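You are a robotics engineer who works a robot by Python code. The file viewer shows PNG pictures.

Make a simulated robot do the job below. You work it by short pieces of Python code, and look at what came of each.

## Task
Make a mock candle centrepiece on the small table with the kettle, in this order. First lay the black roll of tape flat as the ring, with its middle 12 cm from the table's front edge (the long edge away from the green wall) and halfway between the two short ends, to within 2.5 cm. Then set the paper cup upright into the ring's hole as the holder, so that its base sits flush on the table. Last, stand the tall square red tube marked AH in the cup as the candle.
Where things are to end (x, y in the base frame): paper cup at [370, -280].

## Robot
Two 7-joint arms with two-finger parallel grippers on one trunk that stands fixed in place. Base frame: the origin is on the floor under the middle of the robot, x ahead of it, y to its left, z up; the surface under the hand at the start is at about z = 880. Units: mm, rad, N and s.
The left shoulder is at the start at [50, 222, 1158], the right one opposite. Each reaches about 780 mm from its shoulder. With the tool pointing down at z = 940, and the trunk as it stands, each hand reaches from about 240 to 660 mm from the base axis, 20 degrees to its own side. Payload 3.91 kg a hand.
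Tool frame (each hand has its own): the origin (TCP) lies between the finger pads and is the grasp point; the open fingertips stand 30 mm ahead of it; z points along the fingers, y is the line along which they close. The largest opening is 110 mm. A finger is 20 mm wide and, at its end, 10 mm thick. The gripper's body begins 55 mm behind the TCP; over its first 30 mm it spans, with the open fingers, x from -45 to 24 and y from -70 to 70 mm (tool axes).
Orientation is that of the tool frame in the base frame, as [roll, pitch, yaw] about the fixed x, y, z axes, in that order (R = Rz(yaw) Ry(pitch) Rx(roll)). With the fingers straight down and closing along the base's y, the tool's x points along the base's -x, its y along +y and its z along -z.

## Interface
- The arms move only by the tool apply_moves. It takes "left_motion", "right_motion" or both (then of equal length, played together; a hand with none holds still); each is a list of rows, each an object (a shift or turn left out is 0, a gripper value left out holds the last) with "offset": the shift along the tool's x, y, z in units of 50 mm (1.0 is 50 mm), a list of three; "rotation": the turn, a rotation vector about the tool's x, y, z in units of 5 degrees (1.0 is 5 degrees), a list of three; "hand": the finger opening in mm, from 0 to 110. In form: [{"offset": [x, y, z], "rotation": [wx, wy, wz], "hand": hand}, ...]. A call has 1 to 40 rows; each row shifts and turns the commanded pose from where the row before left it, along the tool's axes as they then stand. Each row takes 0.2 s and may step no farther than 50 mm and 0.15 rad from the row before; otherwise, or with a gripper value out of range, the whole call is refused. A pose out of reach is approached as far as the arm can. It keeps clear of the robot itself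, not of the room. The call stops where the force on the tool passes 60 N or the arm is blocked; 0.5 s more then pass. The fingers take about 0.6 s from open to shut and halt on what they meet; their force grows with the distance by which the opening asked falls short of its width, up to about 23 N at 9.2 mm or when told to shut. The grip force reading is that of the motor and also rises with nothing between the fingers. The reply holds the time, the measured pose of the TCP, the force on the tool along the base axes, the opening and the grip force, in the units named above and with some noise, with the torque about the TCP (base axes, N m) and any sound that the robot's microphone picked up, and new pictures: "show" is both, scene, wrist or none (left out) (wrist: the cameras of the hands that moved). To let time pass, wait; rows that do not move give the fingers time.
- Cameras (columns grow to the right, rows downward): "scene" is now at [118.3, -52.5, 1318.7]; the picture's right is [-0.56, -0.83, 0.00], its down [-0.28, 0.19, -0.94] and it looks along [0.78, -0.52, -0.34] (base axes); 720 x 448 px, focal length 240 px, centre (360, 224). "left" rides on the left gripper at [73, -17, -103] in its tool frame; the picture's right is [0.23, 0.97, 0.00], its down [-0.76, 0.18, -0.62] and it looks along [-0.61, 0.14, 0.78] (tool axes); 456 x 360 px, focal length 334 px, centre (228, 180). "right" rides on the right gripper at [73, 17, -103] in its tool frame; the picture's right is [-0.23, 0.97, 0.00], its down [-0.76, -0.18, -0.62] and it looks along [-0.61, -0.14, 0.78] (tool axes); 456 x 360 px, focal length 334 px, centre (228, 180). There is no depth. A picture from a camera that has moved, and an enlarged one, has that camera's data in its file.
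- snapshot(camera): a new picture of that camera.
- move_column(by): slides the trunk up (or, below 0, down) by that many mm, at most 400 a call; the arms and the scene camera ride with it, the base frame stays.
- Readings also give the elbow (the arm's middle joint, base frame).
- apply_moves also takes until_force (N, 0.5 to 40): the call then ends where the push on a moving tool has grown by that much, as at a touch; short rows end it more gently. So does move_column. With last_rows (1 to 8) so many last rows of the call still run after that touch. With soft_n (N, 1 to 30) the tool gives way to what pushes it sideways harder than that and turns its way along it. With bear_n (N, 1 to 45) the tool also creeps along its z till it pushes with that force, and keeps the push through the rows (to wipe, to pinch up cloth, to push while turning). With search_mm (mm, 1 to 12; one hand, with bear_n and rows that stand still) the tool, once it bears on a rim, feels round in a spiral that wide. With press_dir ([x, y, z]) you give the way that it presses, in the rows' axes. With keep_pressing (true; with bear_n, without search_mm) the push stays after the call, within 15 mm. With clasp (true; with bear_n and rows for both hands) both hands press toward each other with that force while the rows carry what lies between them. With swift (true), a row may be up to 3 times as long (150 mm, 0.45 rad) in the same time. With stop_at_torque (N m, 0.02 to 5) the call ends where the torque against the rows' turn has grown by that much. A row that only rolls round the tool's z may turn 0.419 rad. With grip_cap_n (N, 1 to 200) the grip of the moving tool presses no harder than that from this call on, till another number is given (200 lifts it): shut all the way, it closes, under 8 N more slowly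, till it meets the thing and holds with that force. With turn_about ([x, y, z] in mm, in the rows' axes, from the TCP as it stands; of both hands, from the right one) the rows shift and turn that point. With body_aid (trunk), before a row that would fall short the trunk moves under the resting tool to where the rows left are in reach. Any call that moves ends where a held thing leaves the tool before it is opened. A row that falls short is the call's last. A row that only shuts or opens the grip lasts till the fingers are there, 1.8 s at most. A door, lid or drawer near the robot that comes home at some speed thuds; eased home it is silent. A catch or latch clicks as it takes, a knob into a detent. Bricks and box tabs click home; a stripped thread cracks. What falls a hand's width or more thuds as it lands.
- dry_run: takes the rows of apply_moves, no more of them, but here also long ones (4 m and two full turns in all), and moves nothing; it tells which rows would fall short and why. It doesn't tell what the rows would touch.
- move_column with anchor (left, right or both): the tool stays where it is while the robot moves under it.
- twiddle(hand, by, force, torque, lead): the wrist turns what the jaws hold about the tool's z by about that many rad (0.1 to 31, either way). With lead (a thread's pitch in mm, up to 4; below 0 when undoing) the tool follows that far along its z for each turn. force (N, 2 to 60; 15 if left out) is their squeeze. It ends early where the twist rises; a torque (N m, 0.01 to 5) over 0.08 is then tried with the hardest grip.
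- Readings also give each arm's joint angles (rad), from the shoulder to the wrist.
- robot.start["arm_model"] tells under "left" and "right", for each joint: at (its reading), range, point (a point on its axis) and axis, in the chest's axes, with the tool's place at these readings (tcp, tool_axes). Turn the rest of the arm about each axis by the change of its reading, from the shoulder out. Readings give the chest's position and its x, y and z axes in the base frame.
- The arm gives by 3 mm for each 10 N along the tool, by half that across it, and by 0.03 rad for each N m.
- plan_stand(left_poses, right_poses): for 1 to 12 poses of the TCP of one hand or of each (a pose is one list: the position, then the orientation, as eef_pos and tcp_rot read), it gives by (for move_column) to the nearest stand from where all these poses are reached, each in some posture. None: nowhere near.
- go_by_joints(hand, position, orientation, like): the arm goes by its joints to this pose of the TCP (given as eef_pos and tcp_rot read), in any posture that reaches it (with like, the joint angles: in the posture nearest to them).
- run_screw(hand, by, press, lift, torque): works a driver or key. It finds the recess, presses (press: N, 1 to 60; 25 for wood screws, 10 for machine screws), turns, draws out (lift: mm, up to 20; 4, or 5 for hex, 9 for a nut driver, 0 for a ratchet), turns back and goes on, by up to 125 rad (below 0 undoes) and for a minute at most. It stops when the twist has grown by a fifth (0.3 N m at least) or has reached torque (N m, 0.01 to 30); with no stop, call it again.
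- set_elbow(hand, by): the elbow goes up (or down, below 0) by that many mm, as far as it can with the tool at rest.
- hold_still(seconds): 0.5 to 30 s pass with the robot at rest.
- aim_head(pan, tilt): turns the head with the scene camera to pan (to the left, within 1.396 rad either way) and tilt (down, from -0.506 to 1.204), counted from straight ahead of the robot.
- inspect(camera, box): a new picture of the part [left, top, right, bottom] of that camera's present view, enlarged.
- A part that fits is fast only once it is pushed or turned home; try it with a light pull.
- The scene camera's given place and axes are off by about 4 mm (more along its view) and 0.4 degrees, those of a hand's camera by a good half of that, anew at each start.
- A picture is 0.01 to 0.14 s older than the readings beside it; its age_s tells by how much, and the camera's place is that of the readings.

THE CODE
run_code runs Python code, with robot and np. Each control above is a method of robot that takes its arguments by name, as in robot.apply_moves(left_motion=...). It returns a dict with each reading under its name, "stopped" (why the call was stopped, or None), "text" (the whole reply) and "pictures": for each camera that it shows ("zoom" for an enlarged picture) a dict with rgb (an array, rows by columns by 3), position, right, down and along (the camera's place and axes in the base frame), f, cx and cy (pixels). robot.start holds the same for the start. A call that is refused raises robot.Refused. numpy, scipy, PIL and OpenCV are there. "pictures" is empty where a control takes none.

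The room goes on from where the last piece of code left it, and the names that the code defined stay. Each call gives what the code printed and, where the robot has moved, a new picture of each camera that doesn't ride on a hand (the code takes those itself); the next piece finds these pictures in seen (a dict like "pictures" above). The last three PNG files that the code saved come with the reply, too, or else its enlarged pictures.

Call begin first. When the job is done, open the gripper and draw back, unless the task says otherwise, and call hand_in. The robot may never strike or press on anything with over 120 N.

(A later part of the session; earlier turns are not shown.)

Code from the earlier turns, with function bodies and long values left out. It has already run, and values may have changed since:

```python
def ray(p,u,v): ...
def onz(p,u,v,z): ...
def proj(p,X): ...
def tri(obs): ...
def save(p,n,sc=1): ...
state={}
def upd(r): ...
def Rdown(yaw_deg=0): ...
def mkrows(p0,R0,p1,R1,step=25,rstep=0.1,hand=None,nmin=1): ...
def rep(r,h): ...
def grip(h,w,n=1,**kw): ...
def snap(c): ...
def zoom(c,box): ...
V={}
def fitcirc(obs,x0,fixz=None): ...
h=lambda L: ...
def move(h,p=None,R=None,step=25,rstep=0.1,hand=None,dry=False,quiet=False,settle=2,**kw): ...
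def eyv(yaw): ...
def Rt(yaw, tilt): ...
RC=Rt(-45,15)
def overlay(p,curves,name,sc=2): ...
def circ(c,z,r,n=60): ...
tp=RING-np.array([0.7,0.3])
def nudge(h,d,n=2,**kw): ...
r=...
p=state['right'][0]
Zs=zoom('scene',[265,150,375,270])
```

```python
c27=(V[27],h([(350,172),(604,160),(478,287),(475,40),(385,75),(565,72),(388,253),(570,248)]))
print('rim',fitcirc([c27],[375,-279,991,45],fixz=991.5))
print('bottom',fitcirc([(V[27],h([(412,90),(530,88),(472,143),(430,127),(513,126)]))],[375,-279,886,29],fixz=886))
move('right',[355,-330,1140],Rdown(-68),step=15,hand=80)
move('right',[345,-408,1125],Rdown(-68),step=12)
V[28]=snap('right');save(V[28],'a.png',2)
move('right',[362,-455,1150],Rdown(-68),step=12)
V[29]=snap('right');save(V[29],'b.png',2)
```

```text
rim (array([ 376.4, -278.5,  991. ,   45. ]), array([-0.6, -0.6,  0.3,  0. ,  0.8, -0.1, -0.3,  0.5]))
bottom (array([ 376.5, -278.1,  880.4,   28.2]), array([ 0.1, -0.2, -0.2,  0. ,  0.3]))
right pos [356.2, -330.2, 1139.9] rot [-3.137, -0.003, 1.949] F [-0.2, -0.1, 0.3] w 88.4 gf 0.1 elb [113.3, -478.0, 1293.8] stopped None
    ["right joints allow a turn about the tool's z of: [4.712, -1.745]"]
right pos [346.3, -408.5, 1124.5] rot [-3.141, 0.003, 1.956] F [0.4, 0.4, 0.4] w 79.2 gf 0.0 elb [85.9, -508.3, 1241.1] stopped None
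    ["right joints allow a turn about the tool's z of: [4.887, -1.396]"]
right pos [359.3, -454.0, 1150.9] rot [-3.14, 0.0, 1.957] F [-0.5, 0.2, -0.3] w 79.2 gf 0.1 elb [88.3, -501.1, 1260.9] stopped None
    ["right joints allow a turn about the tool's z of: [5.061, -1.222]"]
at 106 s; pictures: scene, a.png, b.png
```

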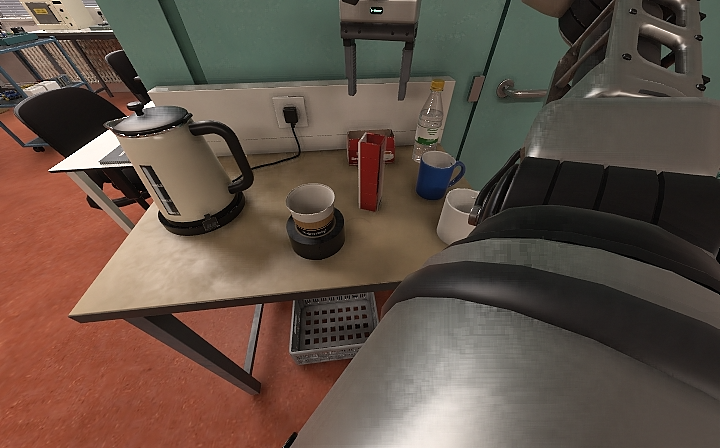

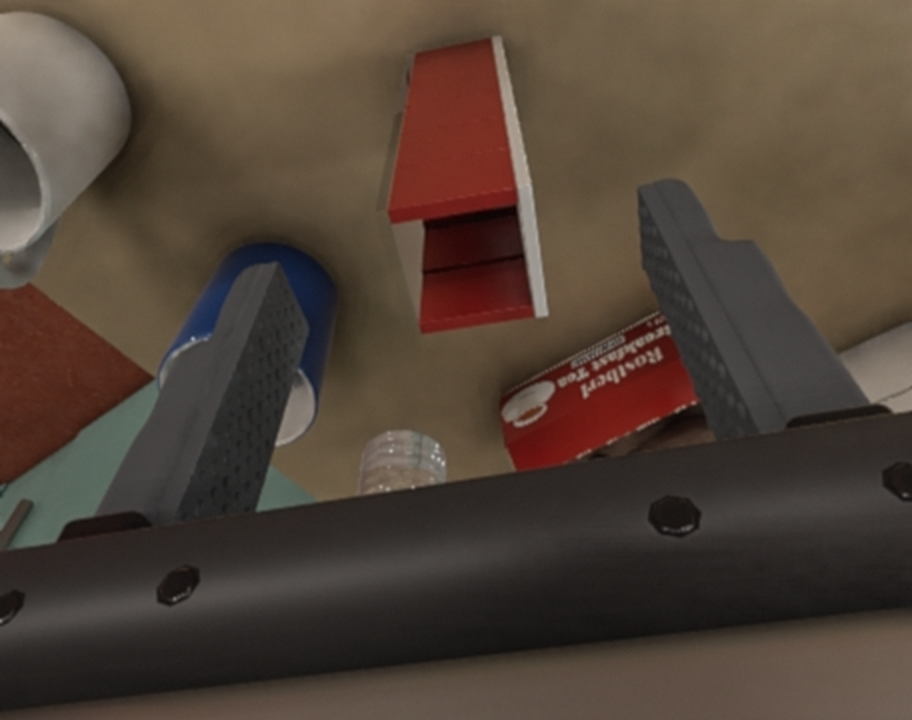

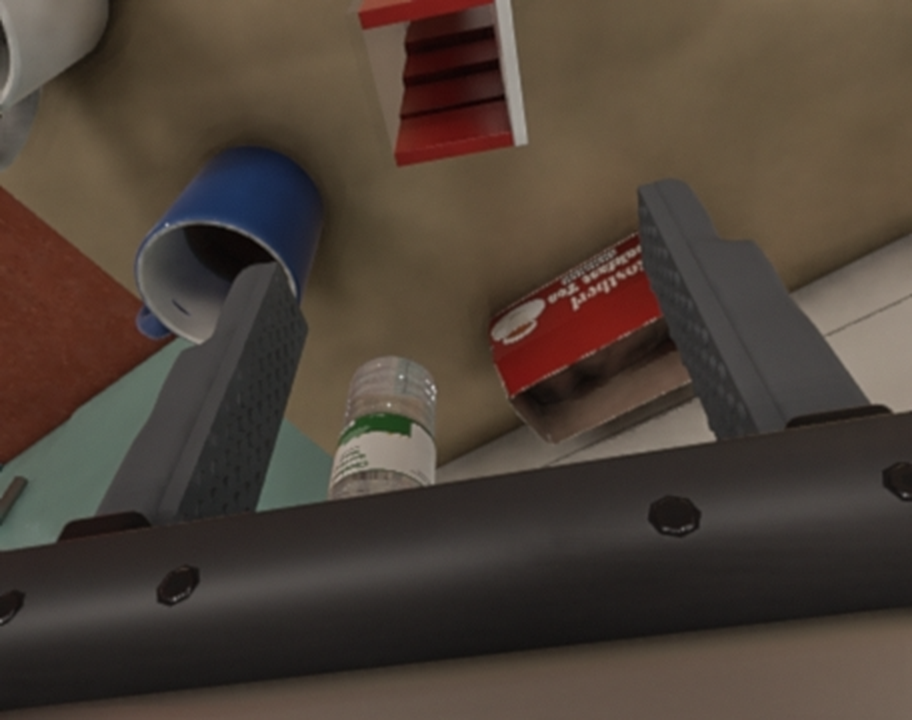

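```python
A=tri([(V[28],389/2,210/2),(V[29],359/2,13/2),(V[2],209/2,113/2),(V[1],257/2,438/2)])
B=tri([(V[28],530/2,186/2),(V[2],330/2,137/2)])
Cc=tri([(V[28],549/2,316/2),(V[29],528/2,144/2),(V[2],322/2,251/2)])
D=tri([(V[28],421/2,333/2),(V[29],397/2,166/2),(V[2],211/2,231/2)])
for q in(A,B,Cc,D):print(q)
P=np.array([onz(V[28],u/2,v/2,1053.5) for u,v in[(377,211),(530,186),(549,316),(410,335),(389,210),(421,333)]]);print(P)
print('sides',np.linalg.norm(P[1]-P[0]),np.linalg.norm(P[2]-P[1]),'ctr',P[:4].mean(0))
for a,b in[(4,1),(5,2)]:
    d=P[b]-P[a];print(np.degrees(np.arctan2(d[1],d[0]))-90)
for a,b in[(1,2),(4,5)]:
    d=P[b]-P[a];print(np.degrees(np.arctan2(d[1],d[0])))
```

```text
(array([ 329. , -422.5, 1051.1]), [array([ 0.5, -1.4]), array([ 0.5, -0.2]), array([-0. ,  1.1]), array([-0.8,  0. ])])
(array([ 366. , -406.4, 1057.2]), [array([ 0.4, -1.6]), array([-0.6,  1.2])])
(array([ 382.5, -450.2, 1052.3]), [array([ 0. , -1.6]), array([-0.1, -0.6]), array([-0.4,  1.8])])
(array([ 343.5, -464.4, 1051.1]), [array([ 0.5, -1.1]), array([-0.1, -0.1]), array([-0.7,  0.9])])
[[ 325.6 -423.  1053.5]
 [ 366.7 -409.  1053.5]
 [ 382.4 -450.6 1053.5]
 [ 339.8 -464.9 1053.5]
 [ 328.9 -422.2 1053.5]
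 [ 343.2 -463.5 1053.5]]
sides 43.40257570854514 44.550211483925864 ctr [ 353.6 -436.9 1053.5]
-70.70888165335325
-71.78621654737611
-69.29803087588868
-70.95822154500443
at 106 s; pictures: none, as the robot has not moved
```

```python
TB=np.array([353.5,-436.]);RT=Rdown(-70)
move('right',[TB[0],TB[1],1095],RT,step=10,hand=80)
V[30]=snap('right');save(V[30],'a.png',2)
P2=None
move('right',[TB[0],TB[1],1033],RT,step=5,until_force=3)
V[31]=snap('right');save(V[31],'b.png',2)
save(zoom('scene',[310,80,440,220]),'c.png')
```

```text
right pos [354.1, -435.5, 1093.8] rot [3.136, 0.0, 1.926] F [-0.7, 0.0, 0.1] w 79.2 gf 0.0 elb [80.0, -512.9, 1223.6] stopped None
    ["right joints allow a turn about the tool's z of: [5.061, -1.396]"]
right pos [355.2, -438.6, 1033.1] rot [3.135, -0.001, 1.916] F [-0.2, 0.1, -0.1] w 79.2 gf 0.1 elb [76.5, -518.5, 1193.9] stopped None
    ["right joints allow a turn about the tool's z of: [4.538, -1.396]"]
at 111 s; pictures: scene, a.png, b.png, c.png
```

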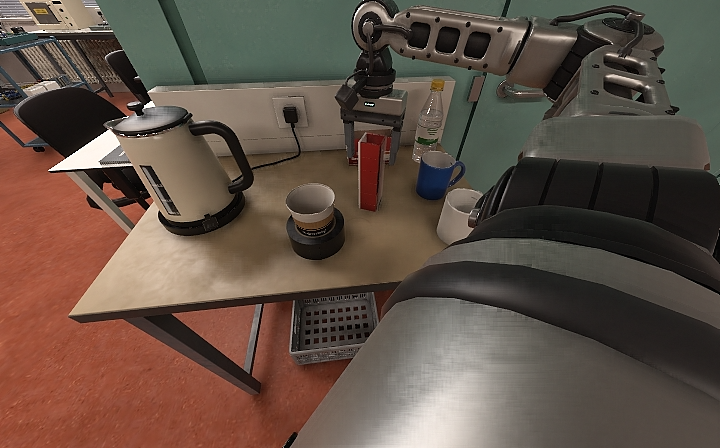

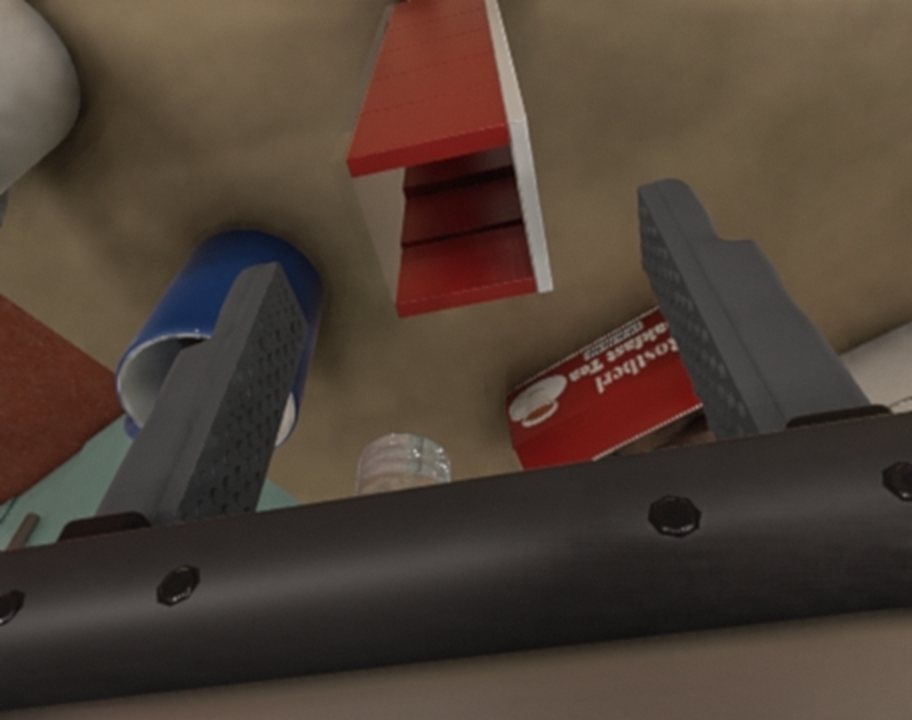

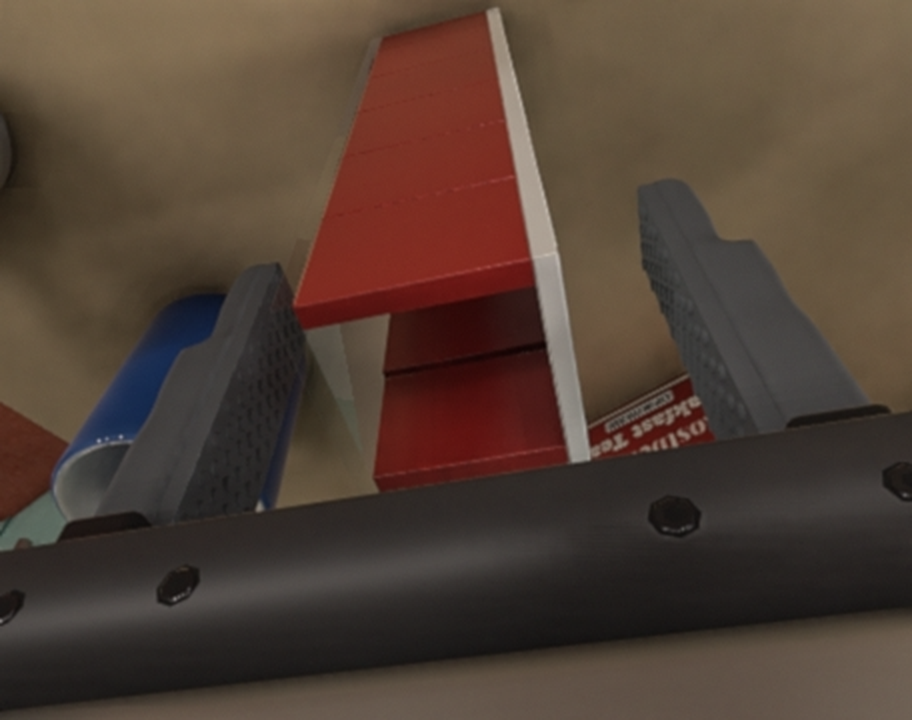

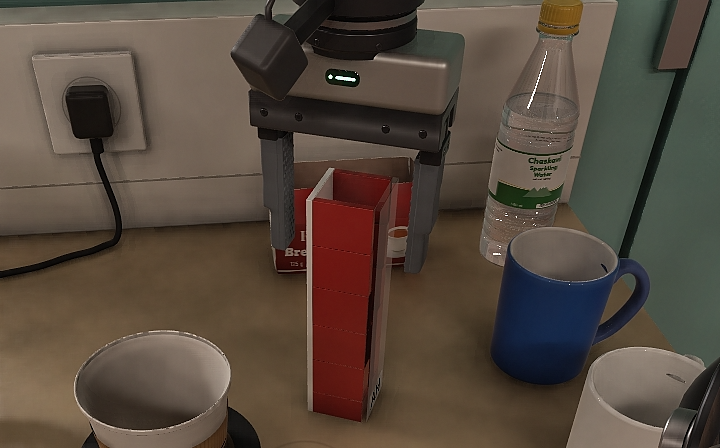

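```python
r=upd(robot.hold_still(seconds=0.5));rep(r,'right')
p,R=state['right']
V[31]=snap('right')
a=onz(V[31],294/2,306/2,1053.5);b=onz(V[31],556/2,253/2,1053.5)
print(a,b,R.inv().apply(a-p),R.inv().apply(b-p))
a=onz(V[31],381/2,38/2,880);b=onz(V[31],499/2,8/2,880)
print(a,b,R.inv().apply(a-p),R.inv().apply(b-p))
print(R.inv().apply(np.r_[TB,1033]-p))
```

```text
right pos [355.3, -438.6, 1033.0] rot [3.135, -0.001, 1.916] F [0.0, -1.3, -0.1] w 79.2 gf 0.0 elb [76.5, -518.5, 1193.9] stopped None
[ 328.6 -420.  1053.5] [ 364.9 -407.1 1053.5] [ 26.5 -18.7 -20.6] [ 26.4  19.9 -20.3]
[ 326.8 -423.3  880. ] [ 366.7 -409.1  880. ] [ 23.9 -22.6 152.9] [ 23.7  19.7 153.2]
[ 3.1 -0.8 -0. ]
at 112 s; pictures: scene
```

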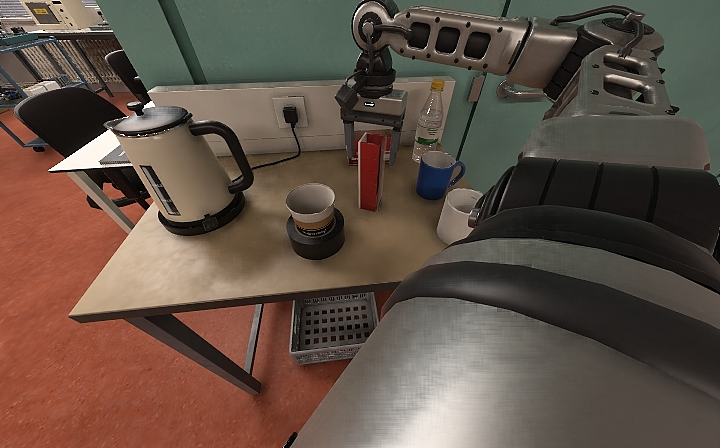

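```python
nudge('right',[-2.3,2.2,0])
grip('right',56,2,grip_cap_n=14)
grip('right',50,2,grip_cap_n=14)
grip('right',0,1,grip_cap_n=14)
r=upd(robot.hold_still(seconds=0.8));rep(r,'right');print(r['right_mean force'])
pt,Rtg=state['right'];pt=pt.copy()
V[32]=snap('right');save(V[32],'a.png',2)
nudge('right',[0,0,15],4)
r=upd(robot.hold_still(seconds=0.8));rep(r,'right');print(r['right_mean force'],r['right_moment'])
V[33]=snap('right');save(V[33],'b.png',2)
save(zoom('scene',[310,80,440,220]),'c.png')
```

```text
right pos [351.7, -435.2, 1032.7] rot [3.135, -0.001, 1.916] F [-0.9, 1.0, -0.1] w 79.2 gf 0.0 elb [76.9, -517.8, 1184.8] stopped None
    ["right joints allow a turn about the tool's z of: [4.538, -1.396]"]
right pos [351.7, -435.2, 1032.7] rot [3.135, -0.001, 1.916] F [-0.3, -0.4, -0.8] w 56.1 gf 0.0 elb [77.4, -518.1, 1189.3] stopped None
    ["right joints allow a turn about the tool's z of: [4.538, -1.396]"]
right pos [351.7, -435.2, 1032.7] rot [3.135, -0.001, 1.916] F [0.3, 0.4, 0.2] w 49.7 gf 0.0 elb [77.4, -518.1, 1189.3] stopped None
    ["right joints allow a turn about the tool's z of: [4.538, -1.396]"]
right pos [351.5, -435.2, 1032.6] rot [3.137, -0.001, 1.916] F [-1.1, -0.1, 0.7] w 46.1 gf 14.6 elb [77.4, -518.1, 1189.3] stopped None
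    ["right joints allow a turn about the tool's z of: [4.538, -1.396]"]
right pos [351.6, -435.2, 1032.6] rot [3.137, -0.001, 1.916] F [-0.6, 0.6, 0.7] w 46.1 gf 14.1 elb [77.4, -518.1, 1189.3] stopped None
[-0.27, -0.07, 0.03]
right pos [351.9, -435.3, 1047.4] rot [3.137, -0.001, 1.916] F [0.6, 0.0, -2.9] w 46.1 gf 14.3 elb [78.1, -517.2, 1194.1] stopped None
    ["right joints allow a turn about the tool's z of: [4.538, -1.396]"]
right pos [351.9, -435.3, 1047.3] rot [3.137, -0.001, 1.916] F [-1.4, 0.0, -2.9] w 46.1 gf 14.2 elb [78.1, -517.2, 1194.1] stopped None
[0.06, 0.01, -3.35] [0.02, 0.02, -0.01]
at 119 s; pictures: scene, a.png, b.png, c.png
```

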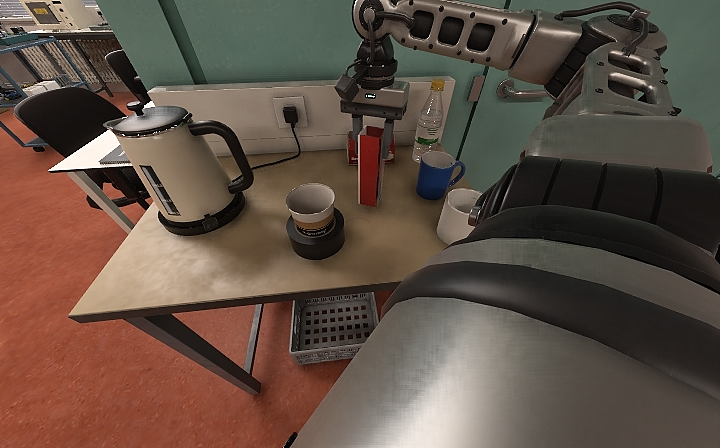

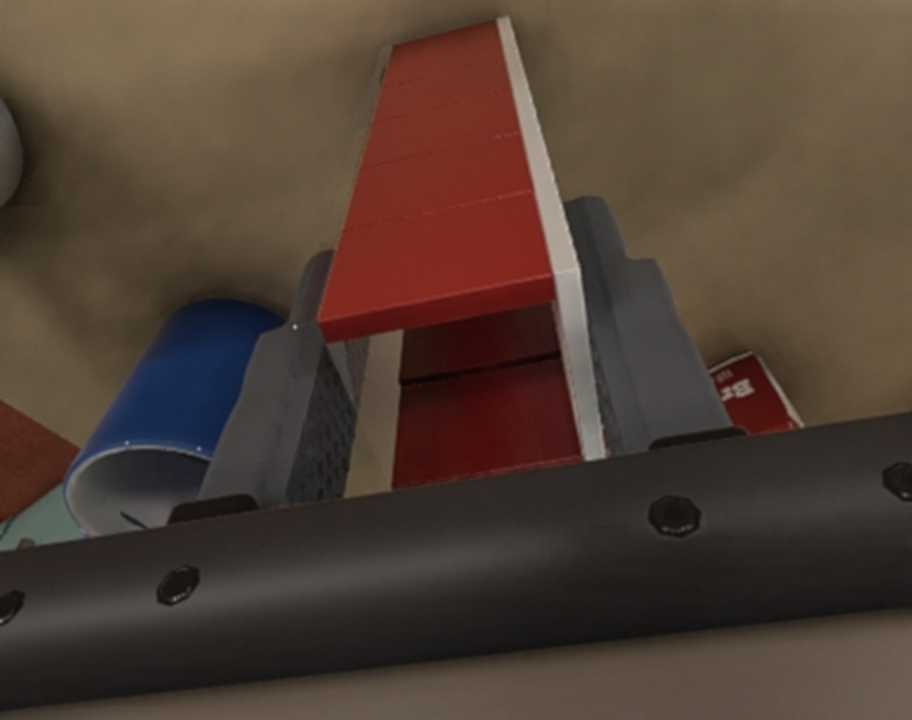

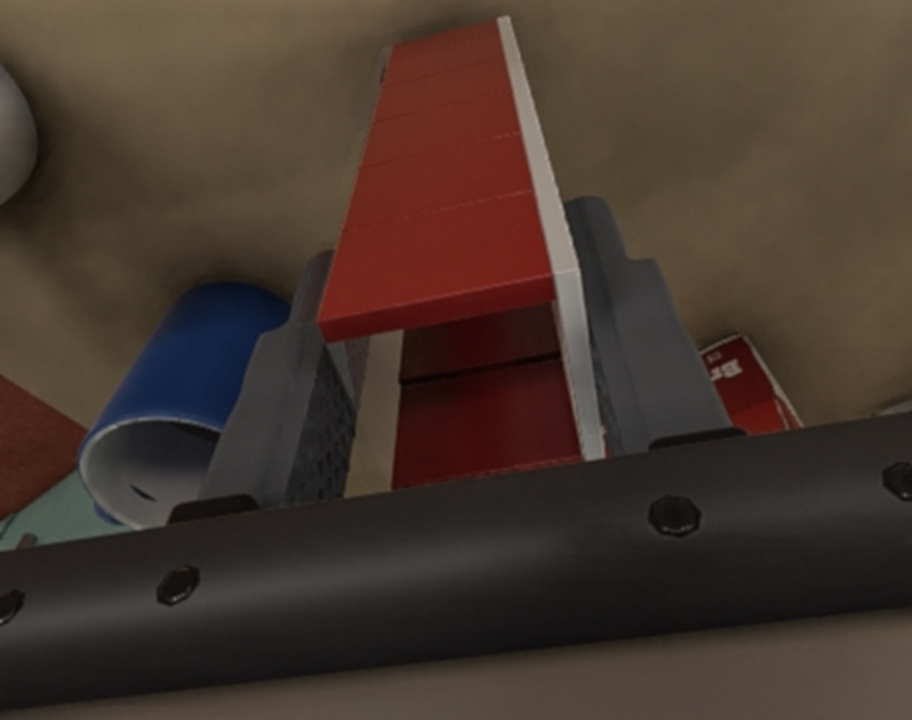

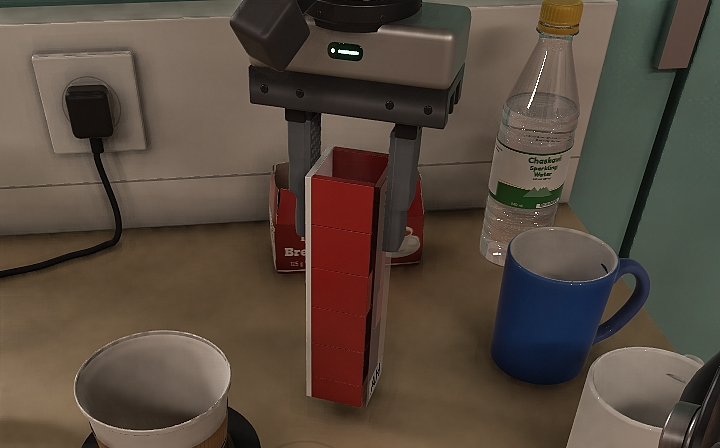

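```python
p,R=state['right']
a=onz(V[33],392/2,46/2,p[2]-152.6);b=onz(V[33],510/2,16/2,p[2]-152.6)
print(R.inv().apply(a-p),R.inv().apply(b-p))
a=onz(V[33],319/2,321/2,p[2]+20.5);b=onz(V[33],579/2,267/2,p[2]+20.5)
print(R.inv().apply(a-p),R.inv().apply(b-p))
CP=np.array([376.2,-278.5])
move('right',[352,-435,1170],RT,step=10)
move('right',[CP[0],CP[1],1170],RT,dry=True)
move('right',[CP[0],CP[1],1168],RT,step=8)
r=upd(robot.hold_still(seconds=0.6));rep(r,'right');print(r['right_mean force'])
V[34]=snap('right');save(V[34],'a.png',2)
save(zoom('scene',[245,110,385,270]),'c.png',2)
```

```text
[ 18.  -18.7 152.5] [ 17.9  23.8 152.7]
[ 20.5 -15.7 -20.6] [ 20.8  23.1 -20.4]
right pos [352.5, -435.1, 1168.3] rot [3.139, 0.002, 1.916] F [0.3, 0.2, -3.4] w 46.1 gf 14.4 elb [86.2, -496.5, 1266.3] stopped None
    ["right joints allow a turn about the tool's z of: [5.061, -1.396]"]
every row is in reach
right pos [374.0, -277.6, 1169.8] rot [-3.135, -0.008, 1.922] F [0.4, -0.8, -3.4] w 46.1 gf 14.0 elb [134.7, -436.9, 1344.2] stopped None
    ["right joints allow a turn about the tool's z of: [4.538, -1.92]"]
right pos [374.0, -277.7, 1169.8] rot [-3.135, -0.008, 1.922] F [0.3, 0.5, -3.3] w 46.1 gf 14.4 elb [134.7, -436.9, 1344.2] stopped None
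[0.31, 0.04, -3.35]
at 127 s; pictures: scene, a.png, c.png
```

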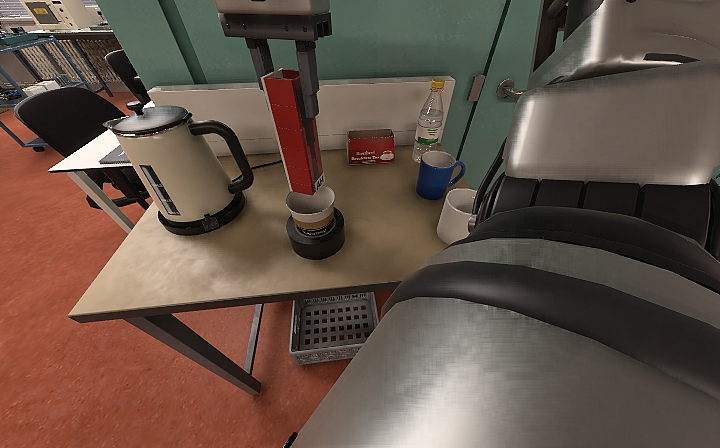

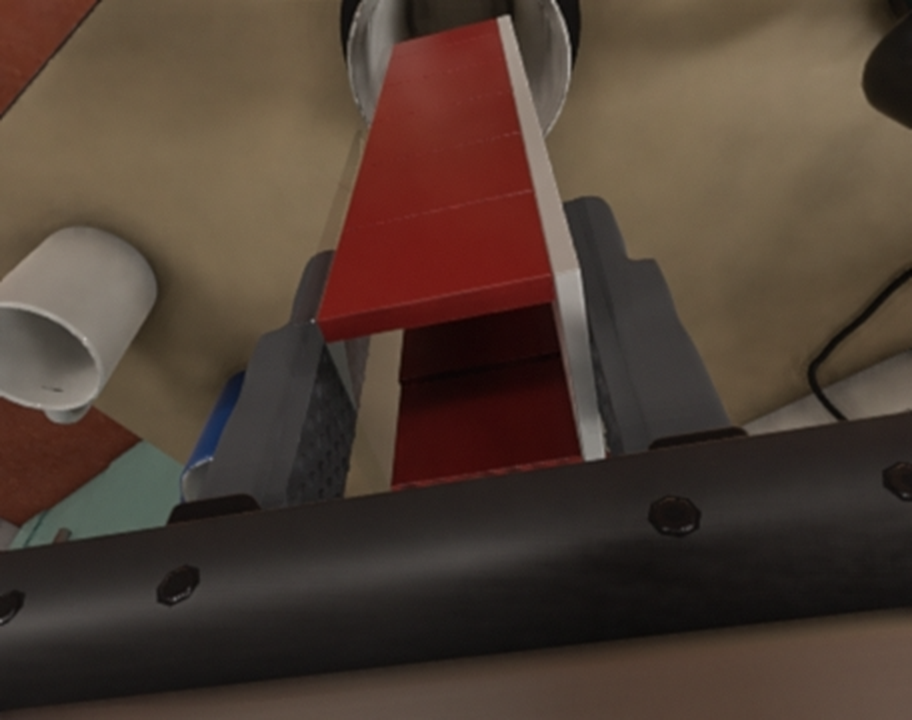

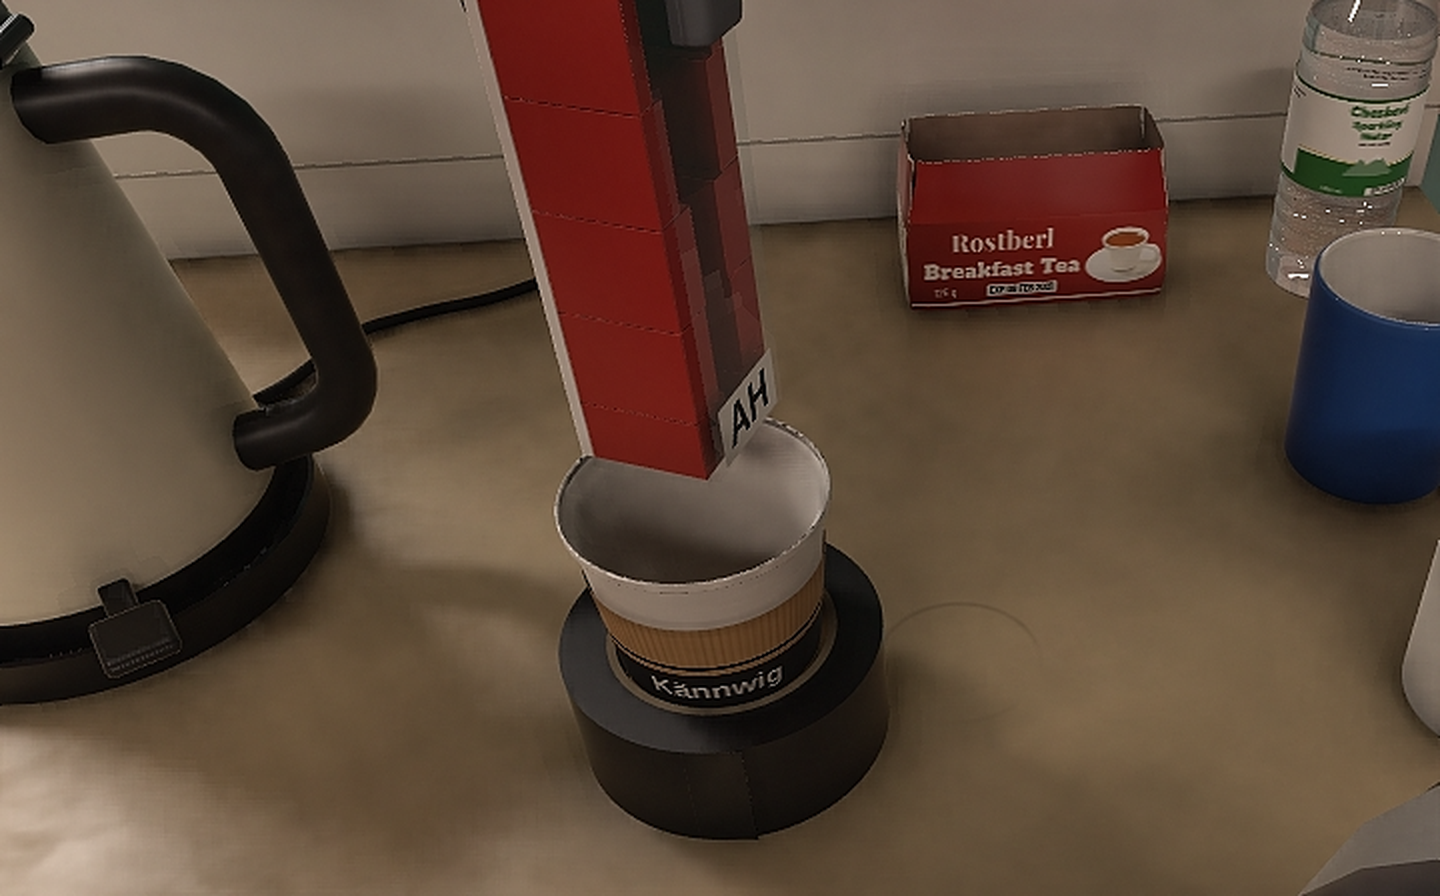

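```python
foot=np.array([-3.3,0.4,152.6])
tt=CP-RT.apply(foot)[:2];print(tt)
move('right',[tt[0],tt[1],1135],RT,step=4,until_force=3)
r=upd(robot.hold_still(seconds=0.6));rep(r,'right');print(r['right_mean force'])
p,R=state['right'];print('foot',p+R.apply(foot))
V[35]=snap('right');overlay(V[35],[circ(CP,991.5,45)],'a.png')
save(zoom('scene',[255,130,375,270]),'c.png',2)
```

```text
[ 374.7 -275.5]
right pos [377.7, -277.4, 1134.8] rot [-3.137, 0.0, 1.922] F [0.4, 0.0, -2.8] w 46.1 gf 14.7 elb [142.3, -441.1, 1339.1] stopped None
    ["right joints allow a turn about the tool's z of: [4.363, -1.92]"]
right pos [377.8, -277.5, 1134.8] rot [-3.137, 0.0, 1.92] F [0.8, -0.1, -2.9] w 46.1 gf 14.5 elb [142.3, -441.1, 1339.1] stopped None
[-0.24, -0.2, -3.46]
foot [ 378.6 -280.7  982.2]
at 130 s; pictures: scene, a.png, c.png
```

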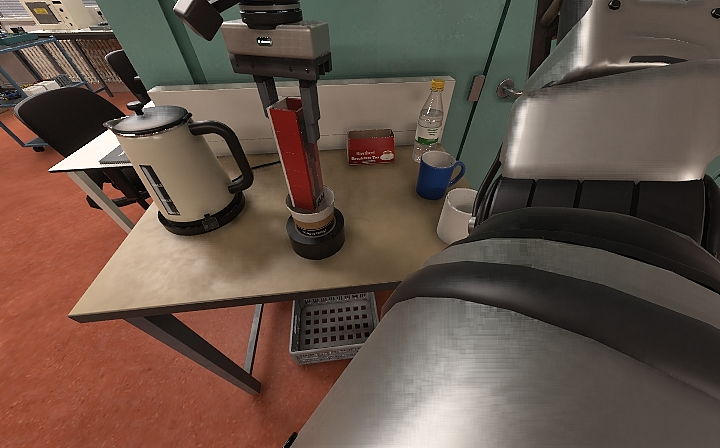

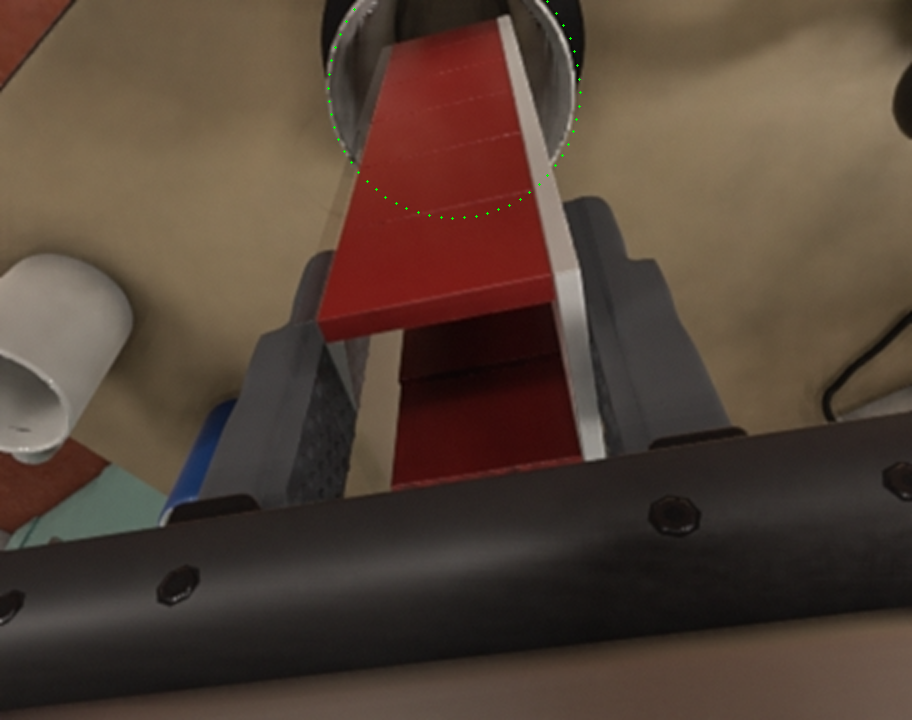

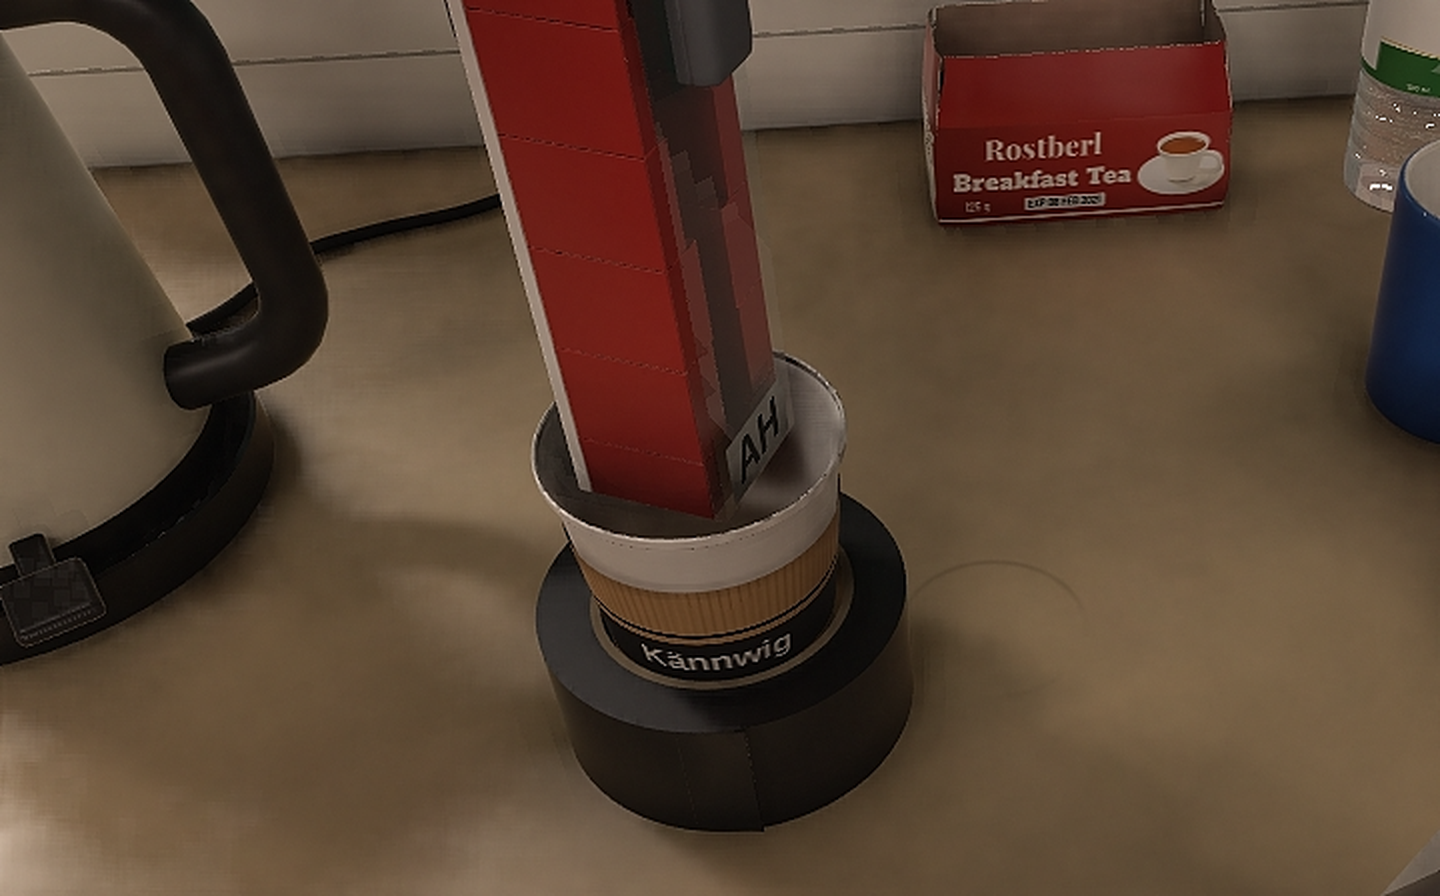

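```python
CP=np.array([375.6,-278.6])
def footerr():
    p,R=state['right'];f=p+R.apply(foot);return CP-f[:2],f[2]
e,z=footerr()
r=nudge('right',[0.6*e[0],0.6*e[1],-25],8,until_force=2.5);print(footerr(),r.get('right_mean force'))
e,z=footerr()
r=nudge('right',[0.5*e[0],0.5*e[1],-22],8,until_force=2.5);print(footerr(),r.get('right_mean force'))
V[36]=snap('right');overlay(V[36],[circ(CP,991.5,45)],'a.png')
save(zoom('scene',[255,130,375,270]),'c.png',2)
```

```text
right pos [374.5, -273.7, 1109.6] rot [-3.137, 0.0, 1.922] F [-0.2, -0.2, -2.9] w 46.1 gf 14.4 elb [145.5, -443.8, 1331.6] stopped None
    ["right joints allow a turn about the tool's z of: [4.363, -1.92]"]
(array([ 0.2, -1.7]), np.float64(956.999772297425)) [-0.38, -0.21, -3.32]
right pos [374.1, -275.3, 1086.7] rot [-3.137, 0.0, 1.922] F [-1.0, 0.6, -3.7] w 46.1 gf 14.0 elb [149.5, -444.7, 1327.5] stopped None
    ["right joints allow a turn about the tool's z of: [4.363, -1.92]"]
(array([ 0.6, -0.1]), np.float64(934.0997722974251)) [0.01, 0.05, -3.36]
at 135 s; pictures: scene, a.png, c.png
```

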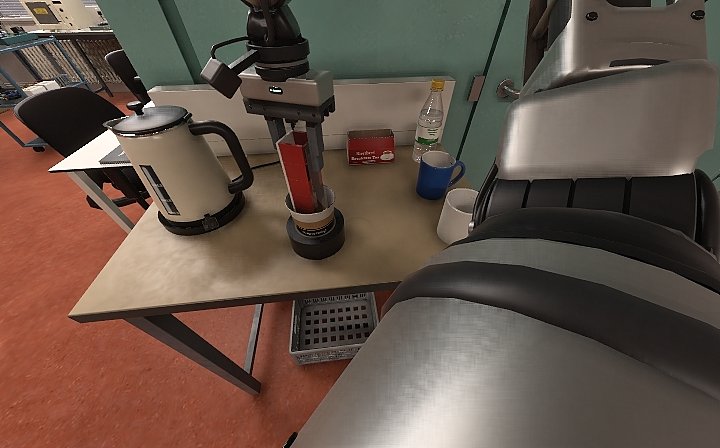

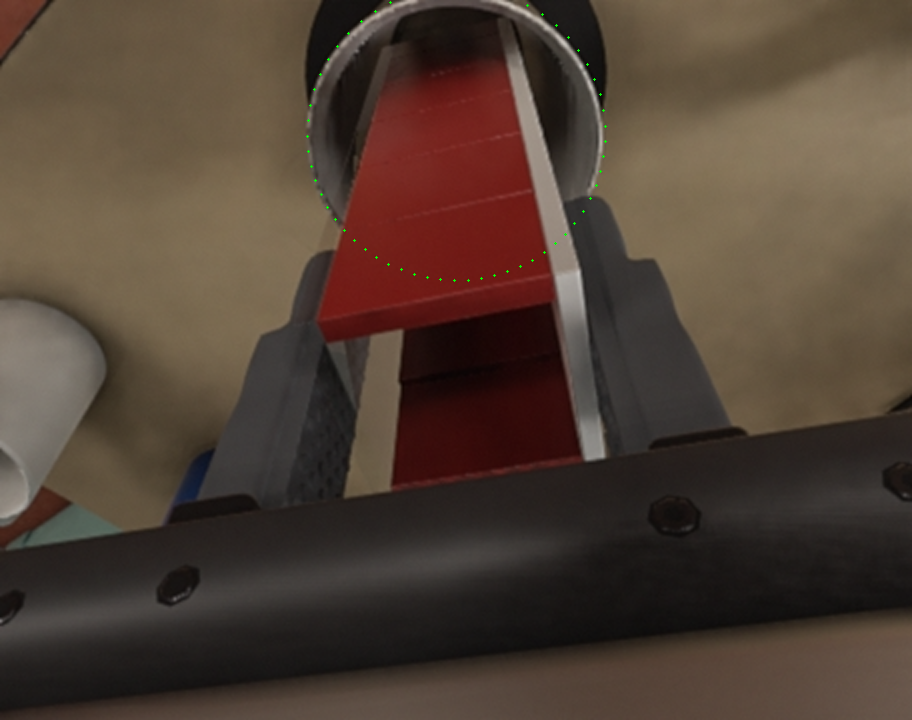

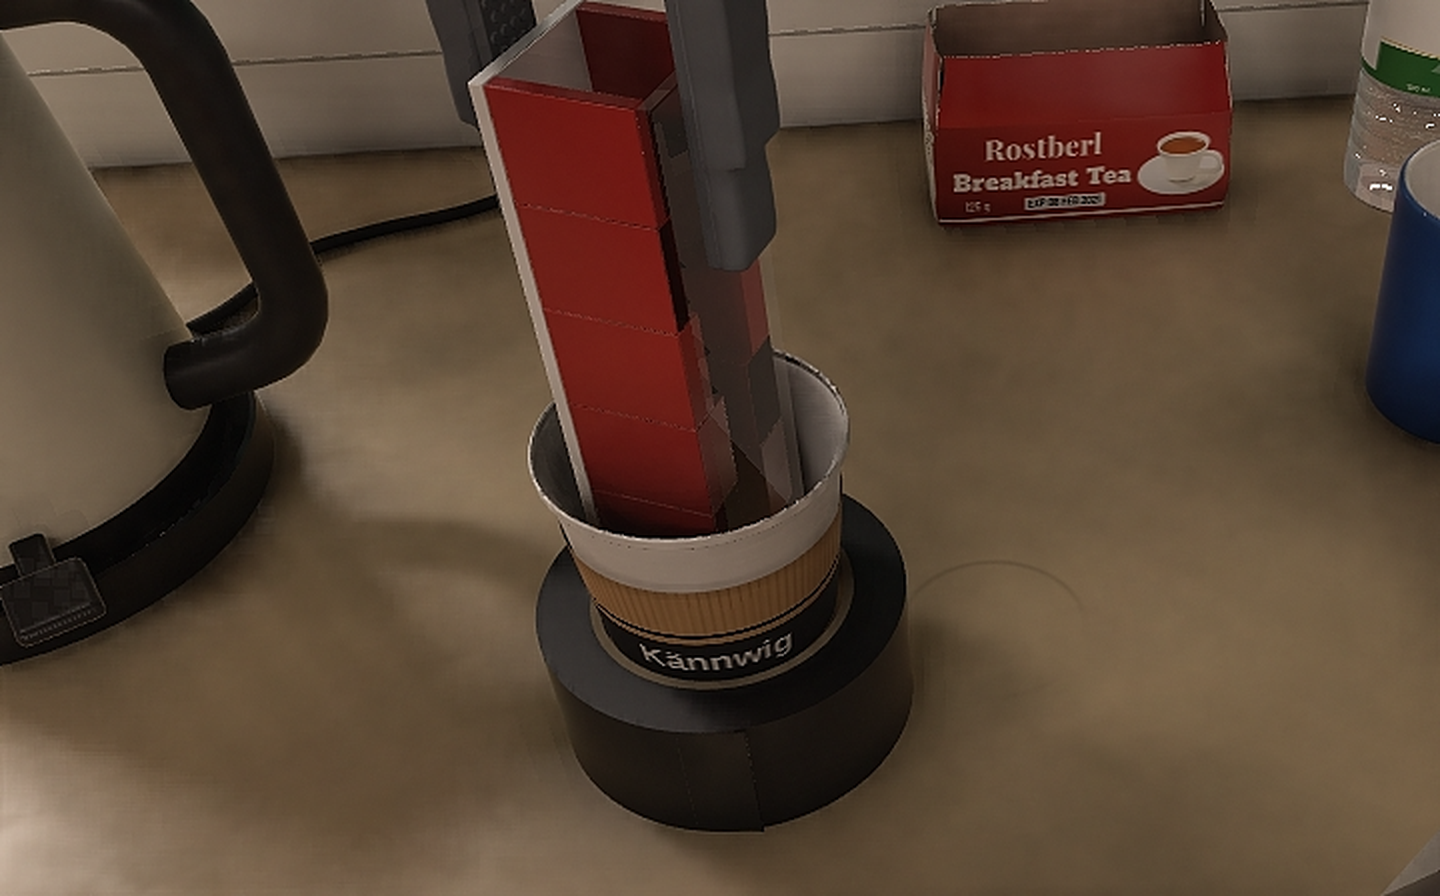

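```python
for i in range(8):
    r=nudge('right',[0,0,-6],6,until_force=3.0)
    r2=upd(robot.hold_still(seconds=0.6))
    print('   foot',footerr(),r2['right_mean force'],r2['right_moment'])
    if r['stopped'] or r2['right_mean force'][2]>-1.0: break
V[37]=snap('right');overlay(V[37],[circ(CP,991.5,45)],'a.png')
save(zoom('scene',[255,130,375,270]),'c.png',2)
```

```text
right pos [374.1, -276.2, 1081.2] rot [-3.137, 0.0, 1.92] F [-0.1, -0.3, -2.9] w 46.1 gf 14.2 elb [152.2, -446.6, 1328.3] stopped None
    ["right joints allow a turn about the tool's z of: [4.363, -1.92]"]
   foot (array([0.5, 0.7]), np.float64(928.5997722974251)) [0.05, 0.04, -3.05] [0.0, -0.01, 0.03]
right pos [374.8, -276.8, 1078.9] rot [-3.137, 0.0, 1.92] F [0.5, 0.3, -2.6] w 46.1 gf 14.3 elb [152.6, -447.0, 1326.4] stopped stopped in row 6 (right hand): the force on the tool changed by as much as was asked; the commanded pose now lies on the row's line, as far along as the tool got
    ["right joints allow a turn about the tool's z of: [4.363, -1.92]", "stopped in row 6 (right hand): the force on the tool changed by as much as was asked; the commanded pose now lies on the row's line, as far along as the tool got"]
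   foot (array([-0. ,  1.5]), np.float64(926.2997722974252)) [0.31, 0.17, -2.56] [0.0, 0.01, 0.01]
at 140 s; pictures: scene, a.png, c.png
```

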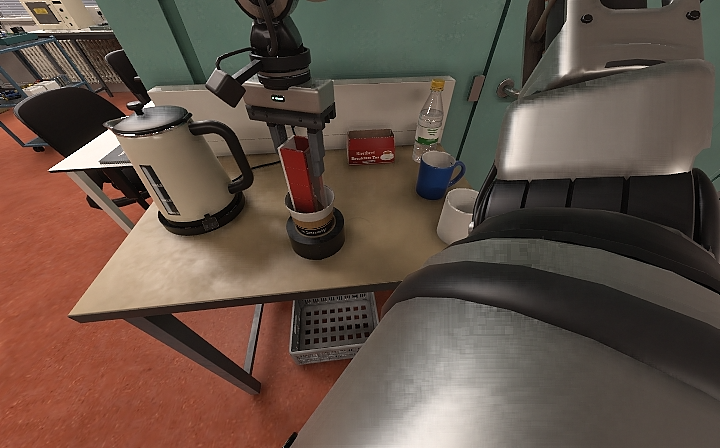

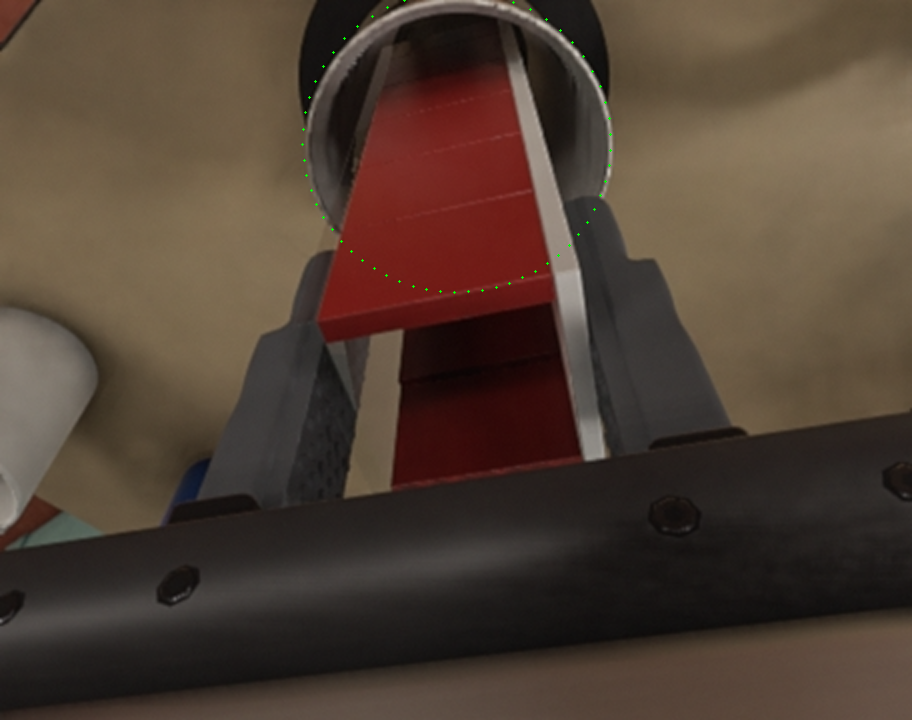

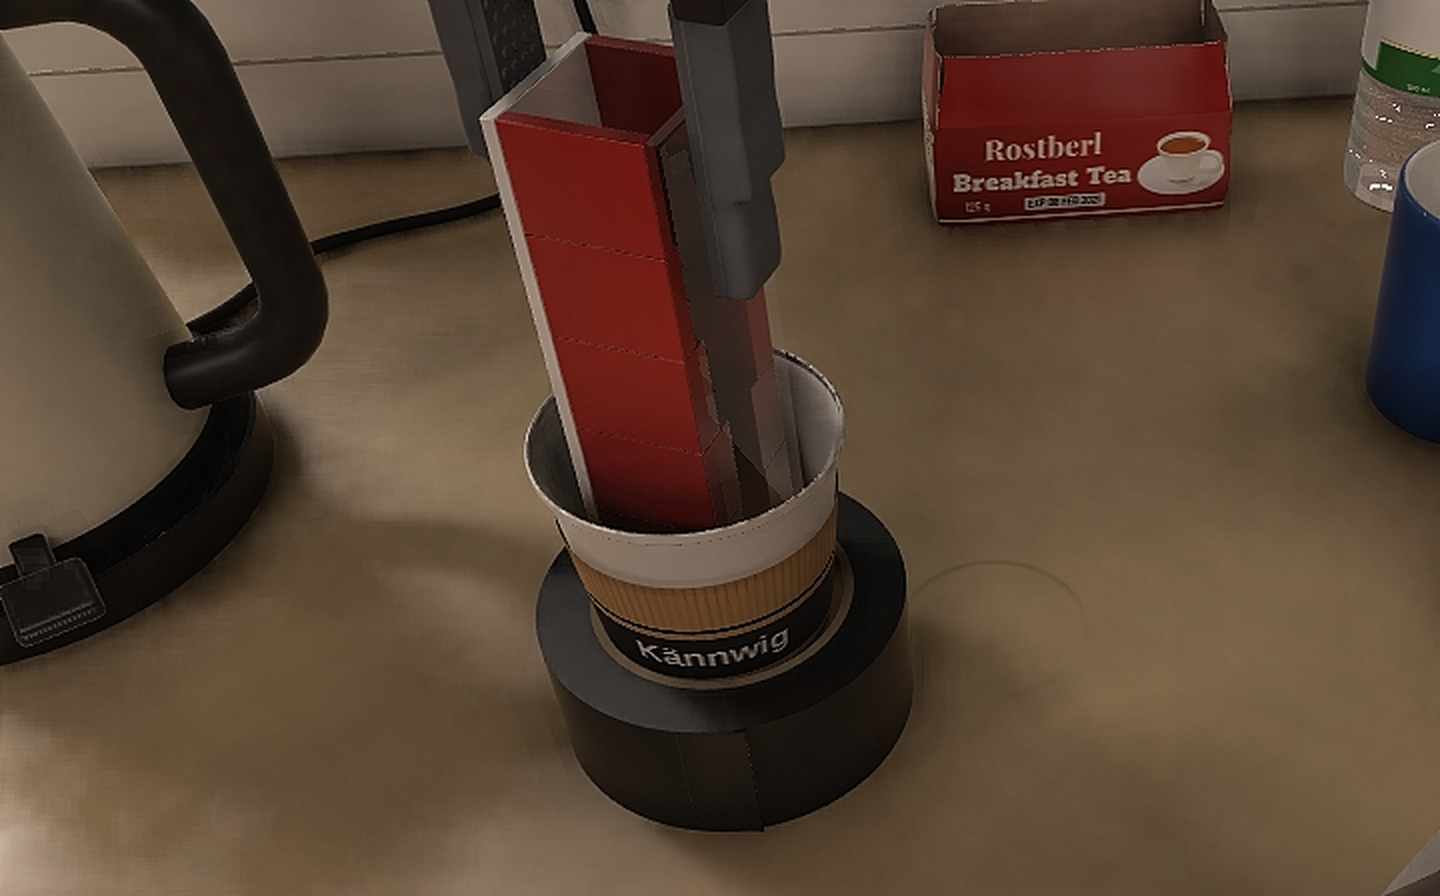

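```python
def feel(h='right',t=0.8):
    r2=upd(robot.hold_still(seconds=t))
    print('   pos',r2[h+'_eef_pos'],'rot',r2[h+'_tcp_rot'],'meanF',r2[h+'_mean force'],'M',r2[h+'_moment']);return np.array(r2[h+'_mean force'])
def nq(d,n=2,**kw):
    R=state['right'][1];off=R.inv().apply(np.array(d,float))/50/n
    r=upd(robot.apply_moves(right_motion=[{'offset':[float(a) for a in off]}]*n,**kw))
    if r['stopped']:print(r['stopped'])
    return r
nq([-1.5,0.7,0]);F=feel()
save(zoom('scene',[255,130,375,270]),'b.png',2)
for i in range(10):
    nq([0,0,-1]);F=feel()
    if F[2]>-0.3:break
V[38]=snap('right');overlay(V[38],[circ(CP,991.5,45)],'a.png')
save(zoom('scene',[255,130,375,270]),'c.png',2)
```

```text
pos [375.1, -275.6, 1077.9] rot [-3.137, 0.002, 1.922] meanF [0.13, -0.6, -3.2] M [-0.07, -0.01, -0.02]
   pos [375.1, -275.6, 1077.9] rot [-3.137, 0.002, 1.922] meanF [0.08, -0.34, -2.78] M [-0.05, 0.0, 0.01]
   pos [375.1, -275.5, 1077.7] rot [-3.137, 0.002, 1.922] meanF [-0.18, -0.63, 2.37] M [-0.04, 0.05, -0.01]
at 144 s; pictures: scene, b.png, a.png, c.png
```

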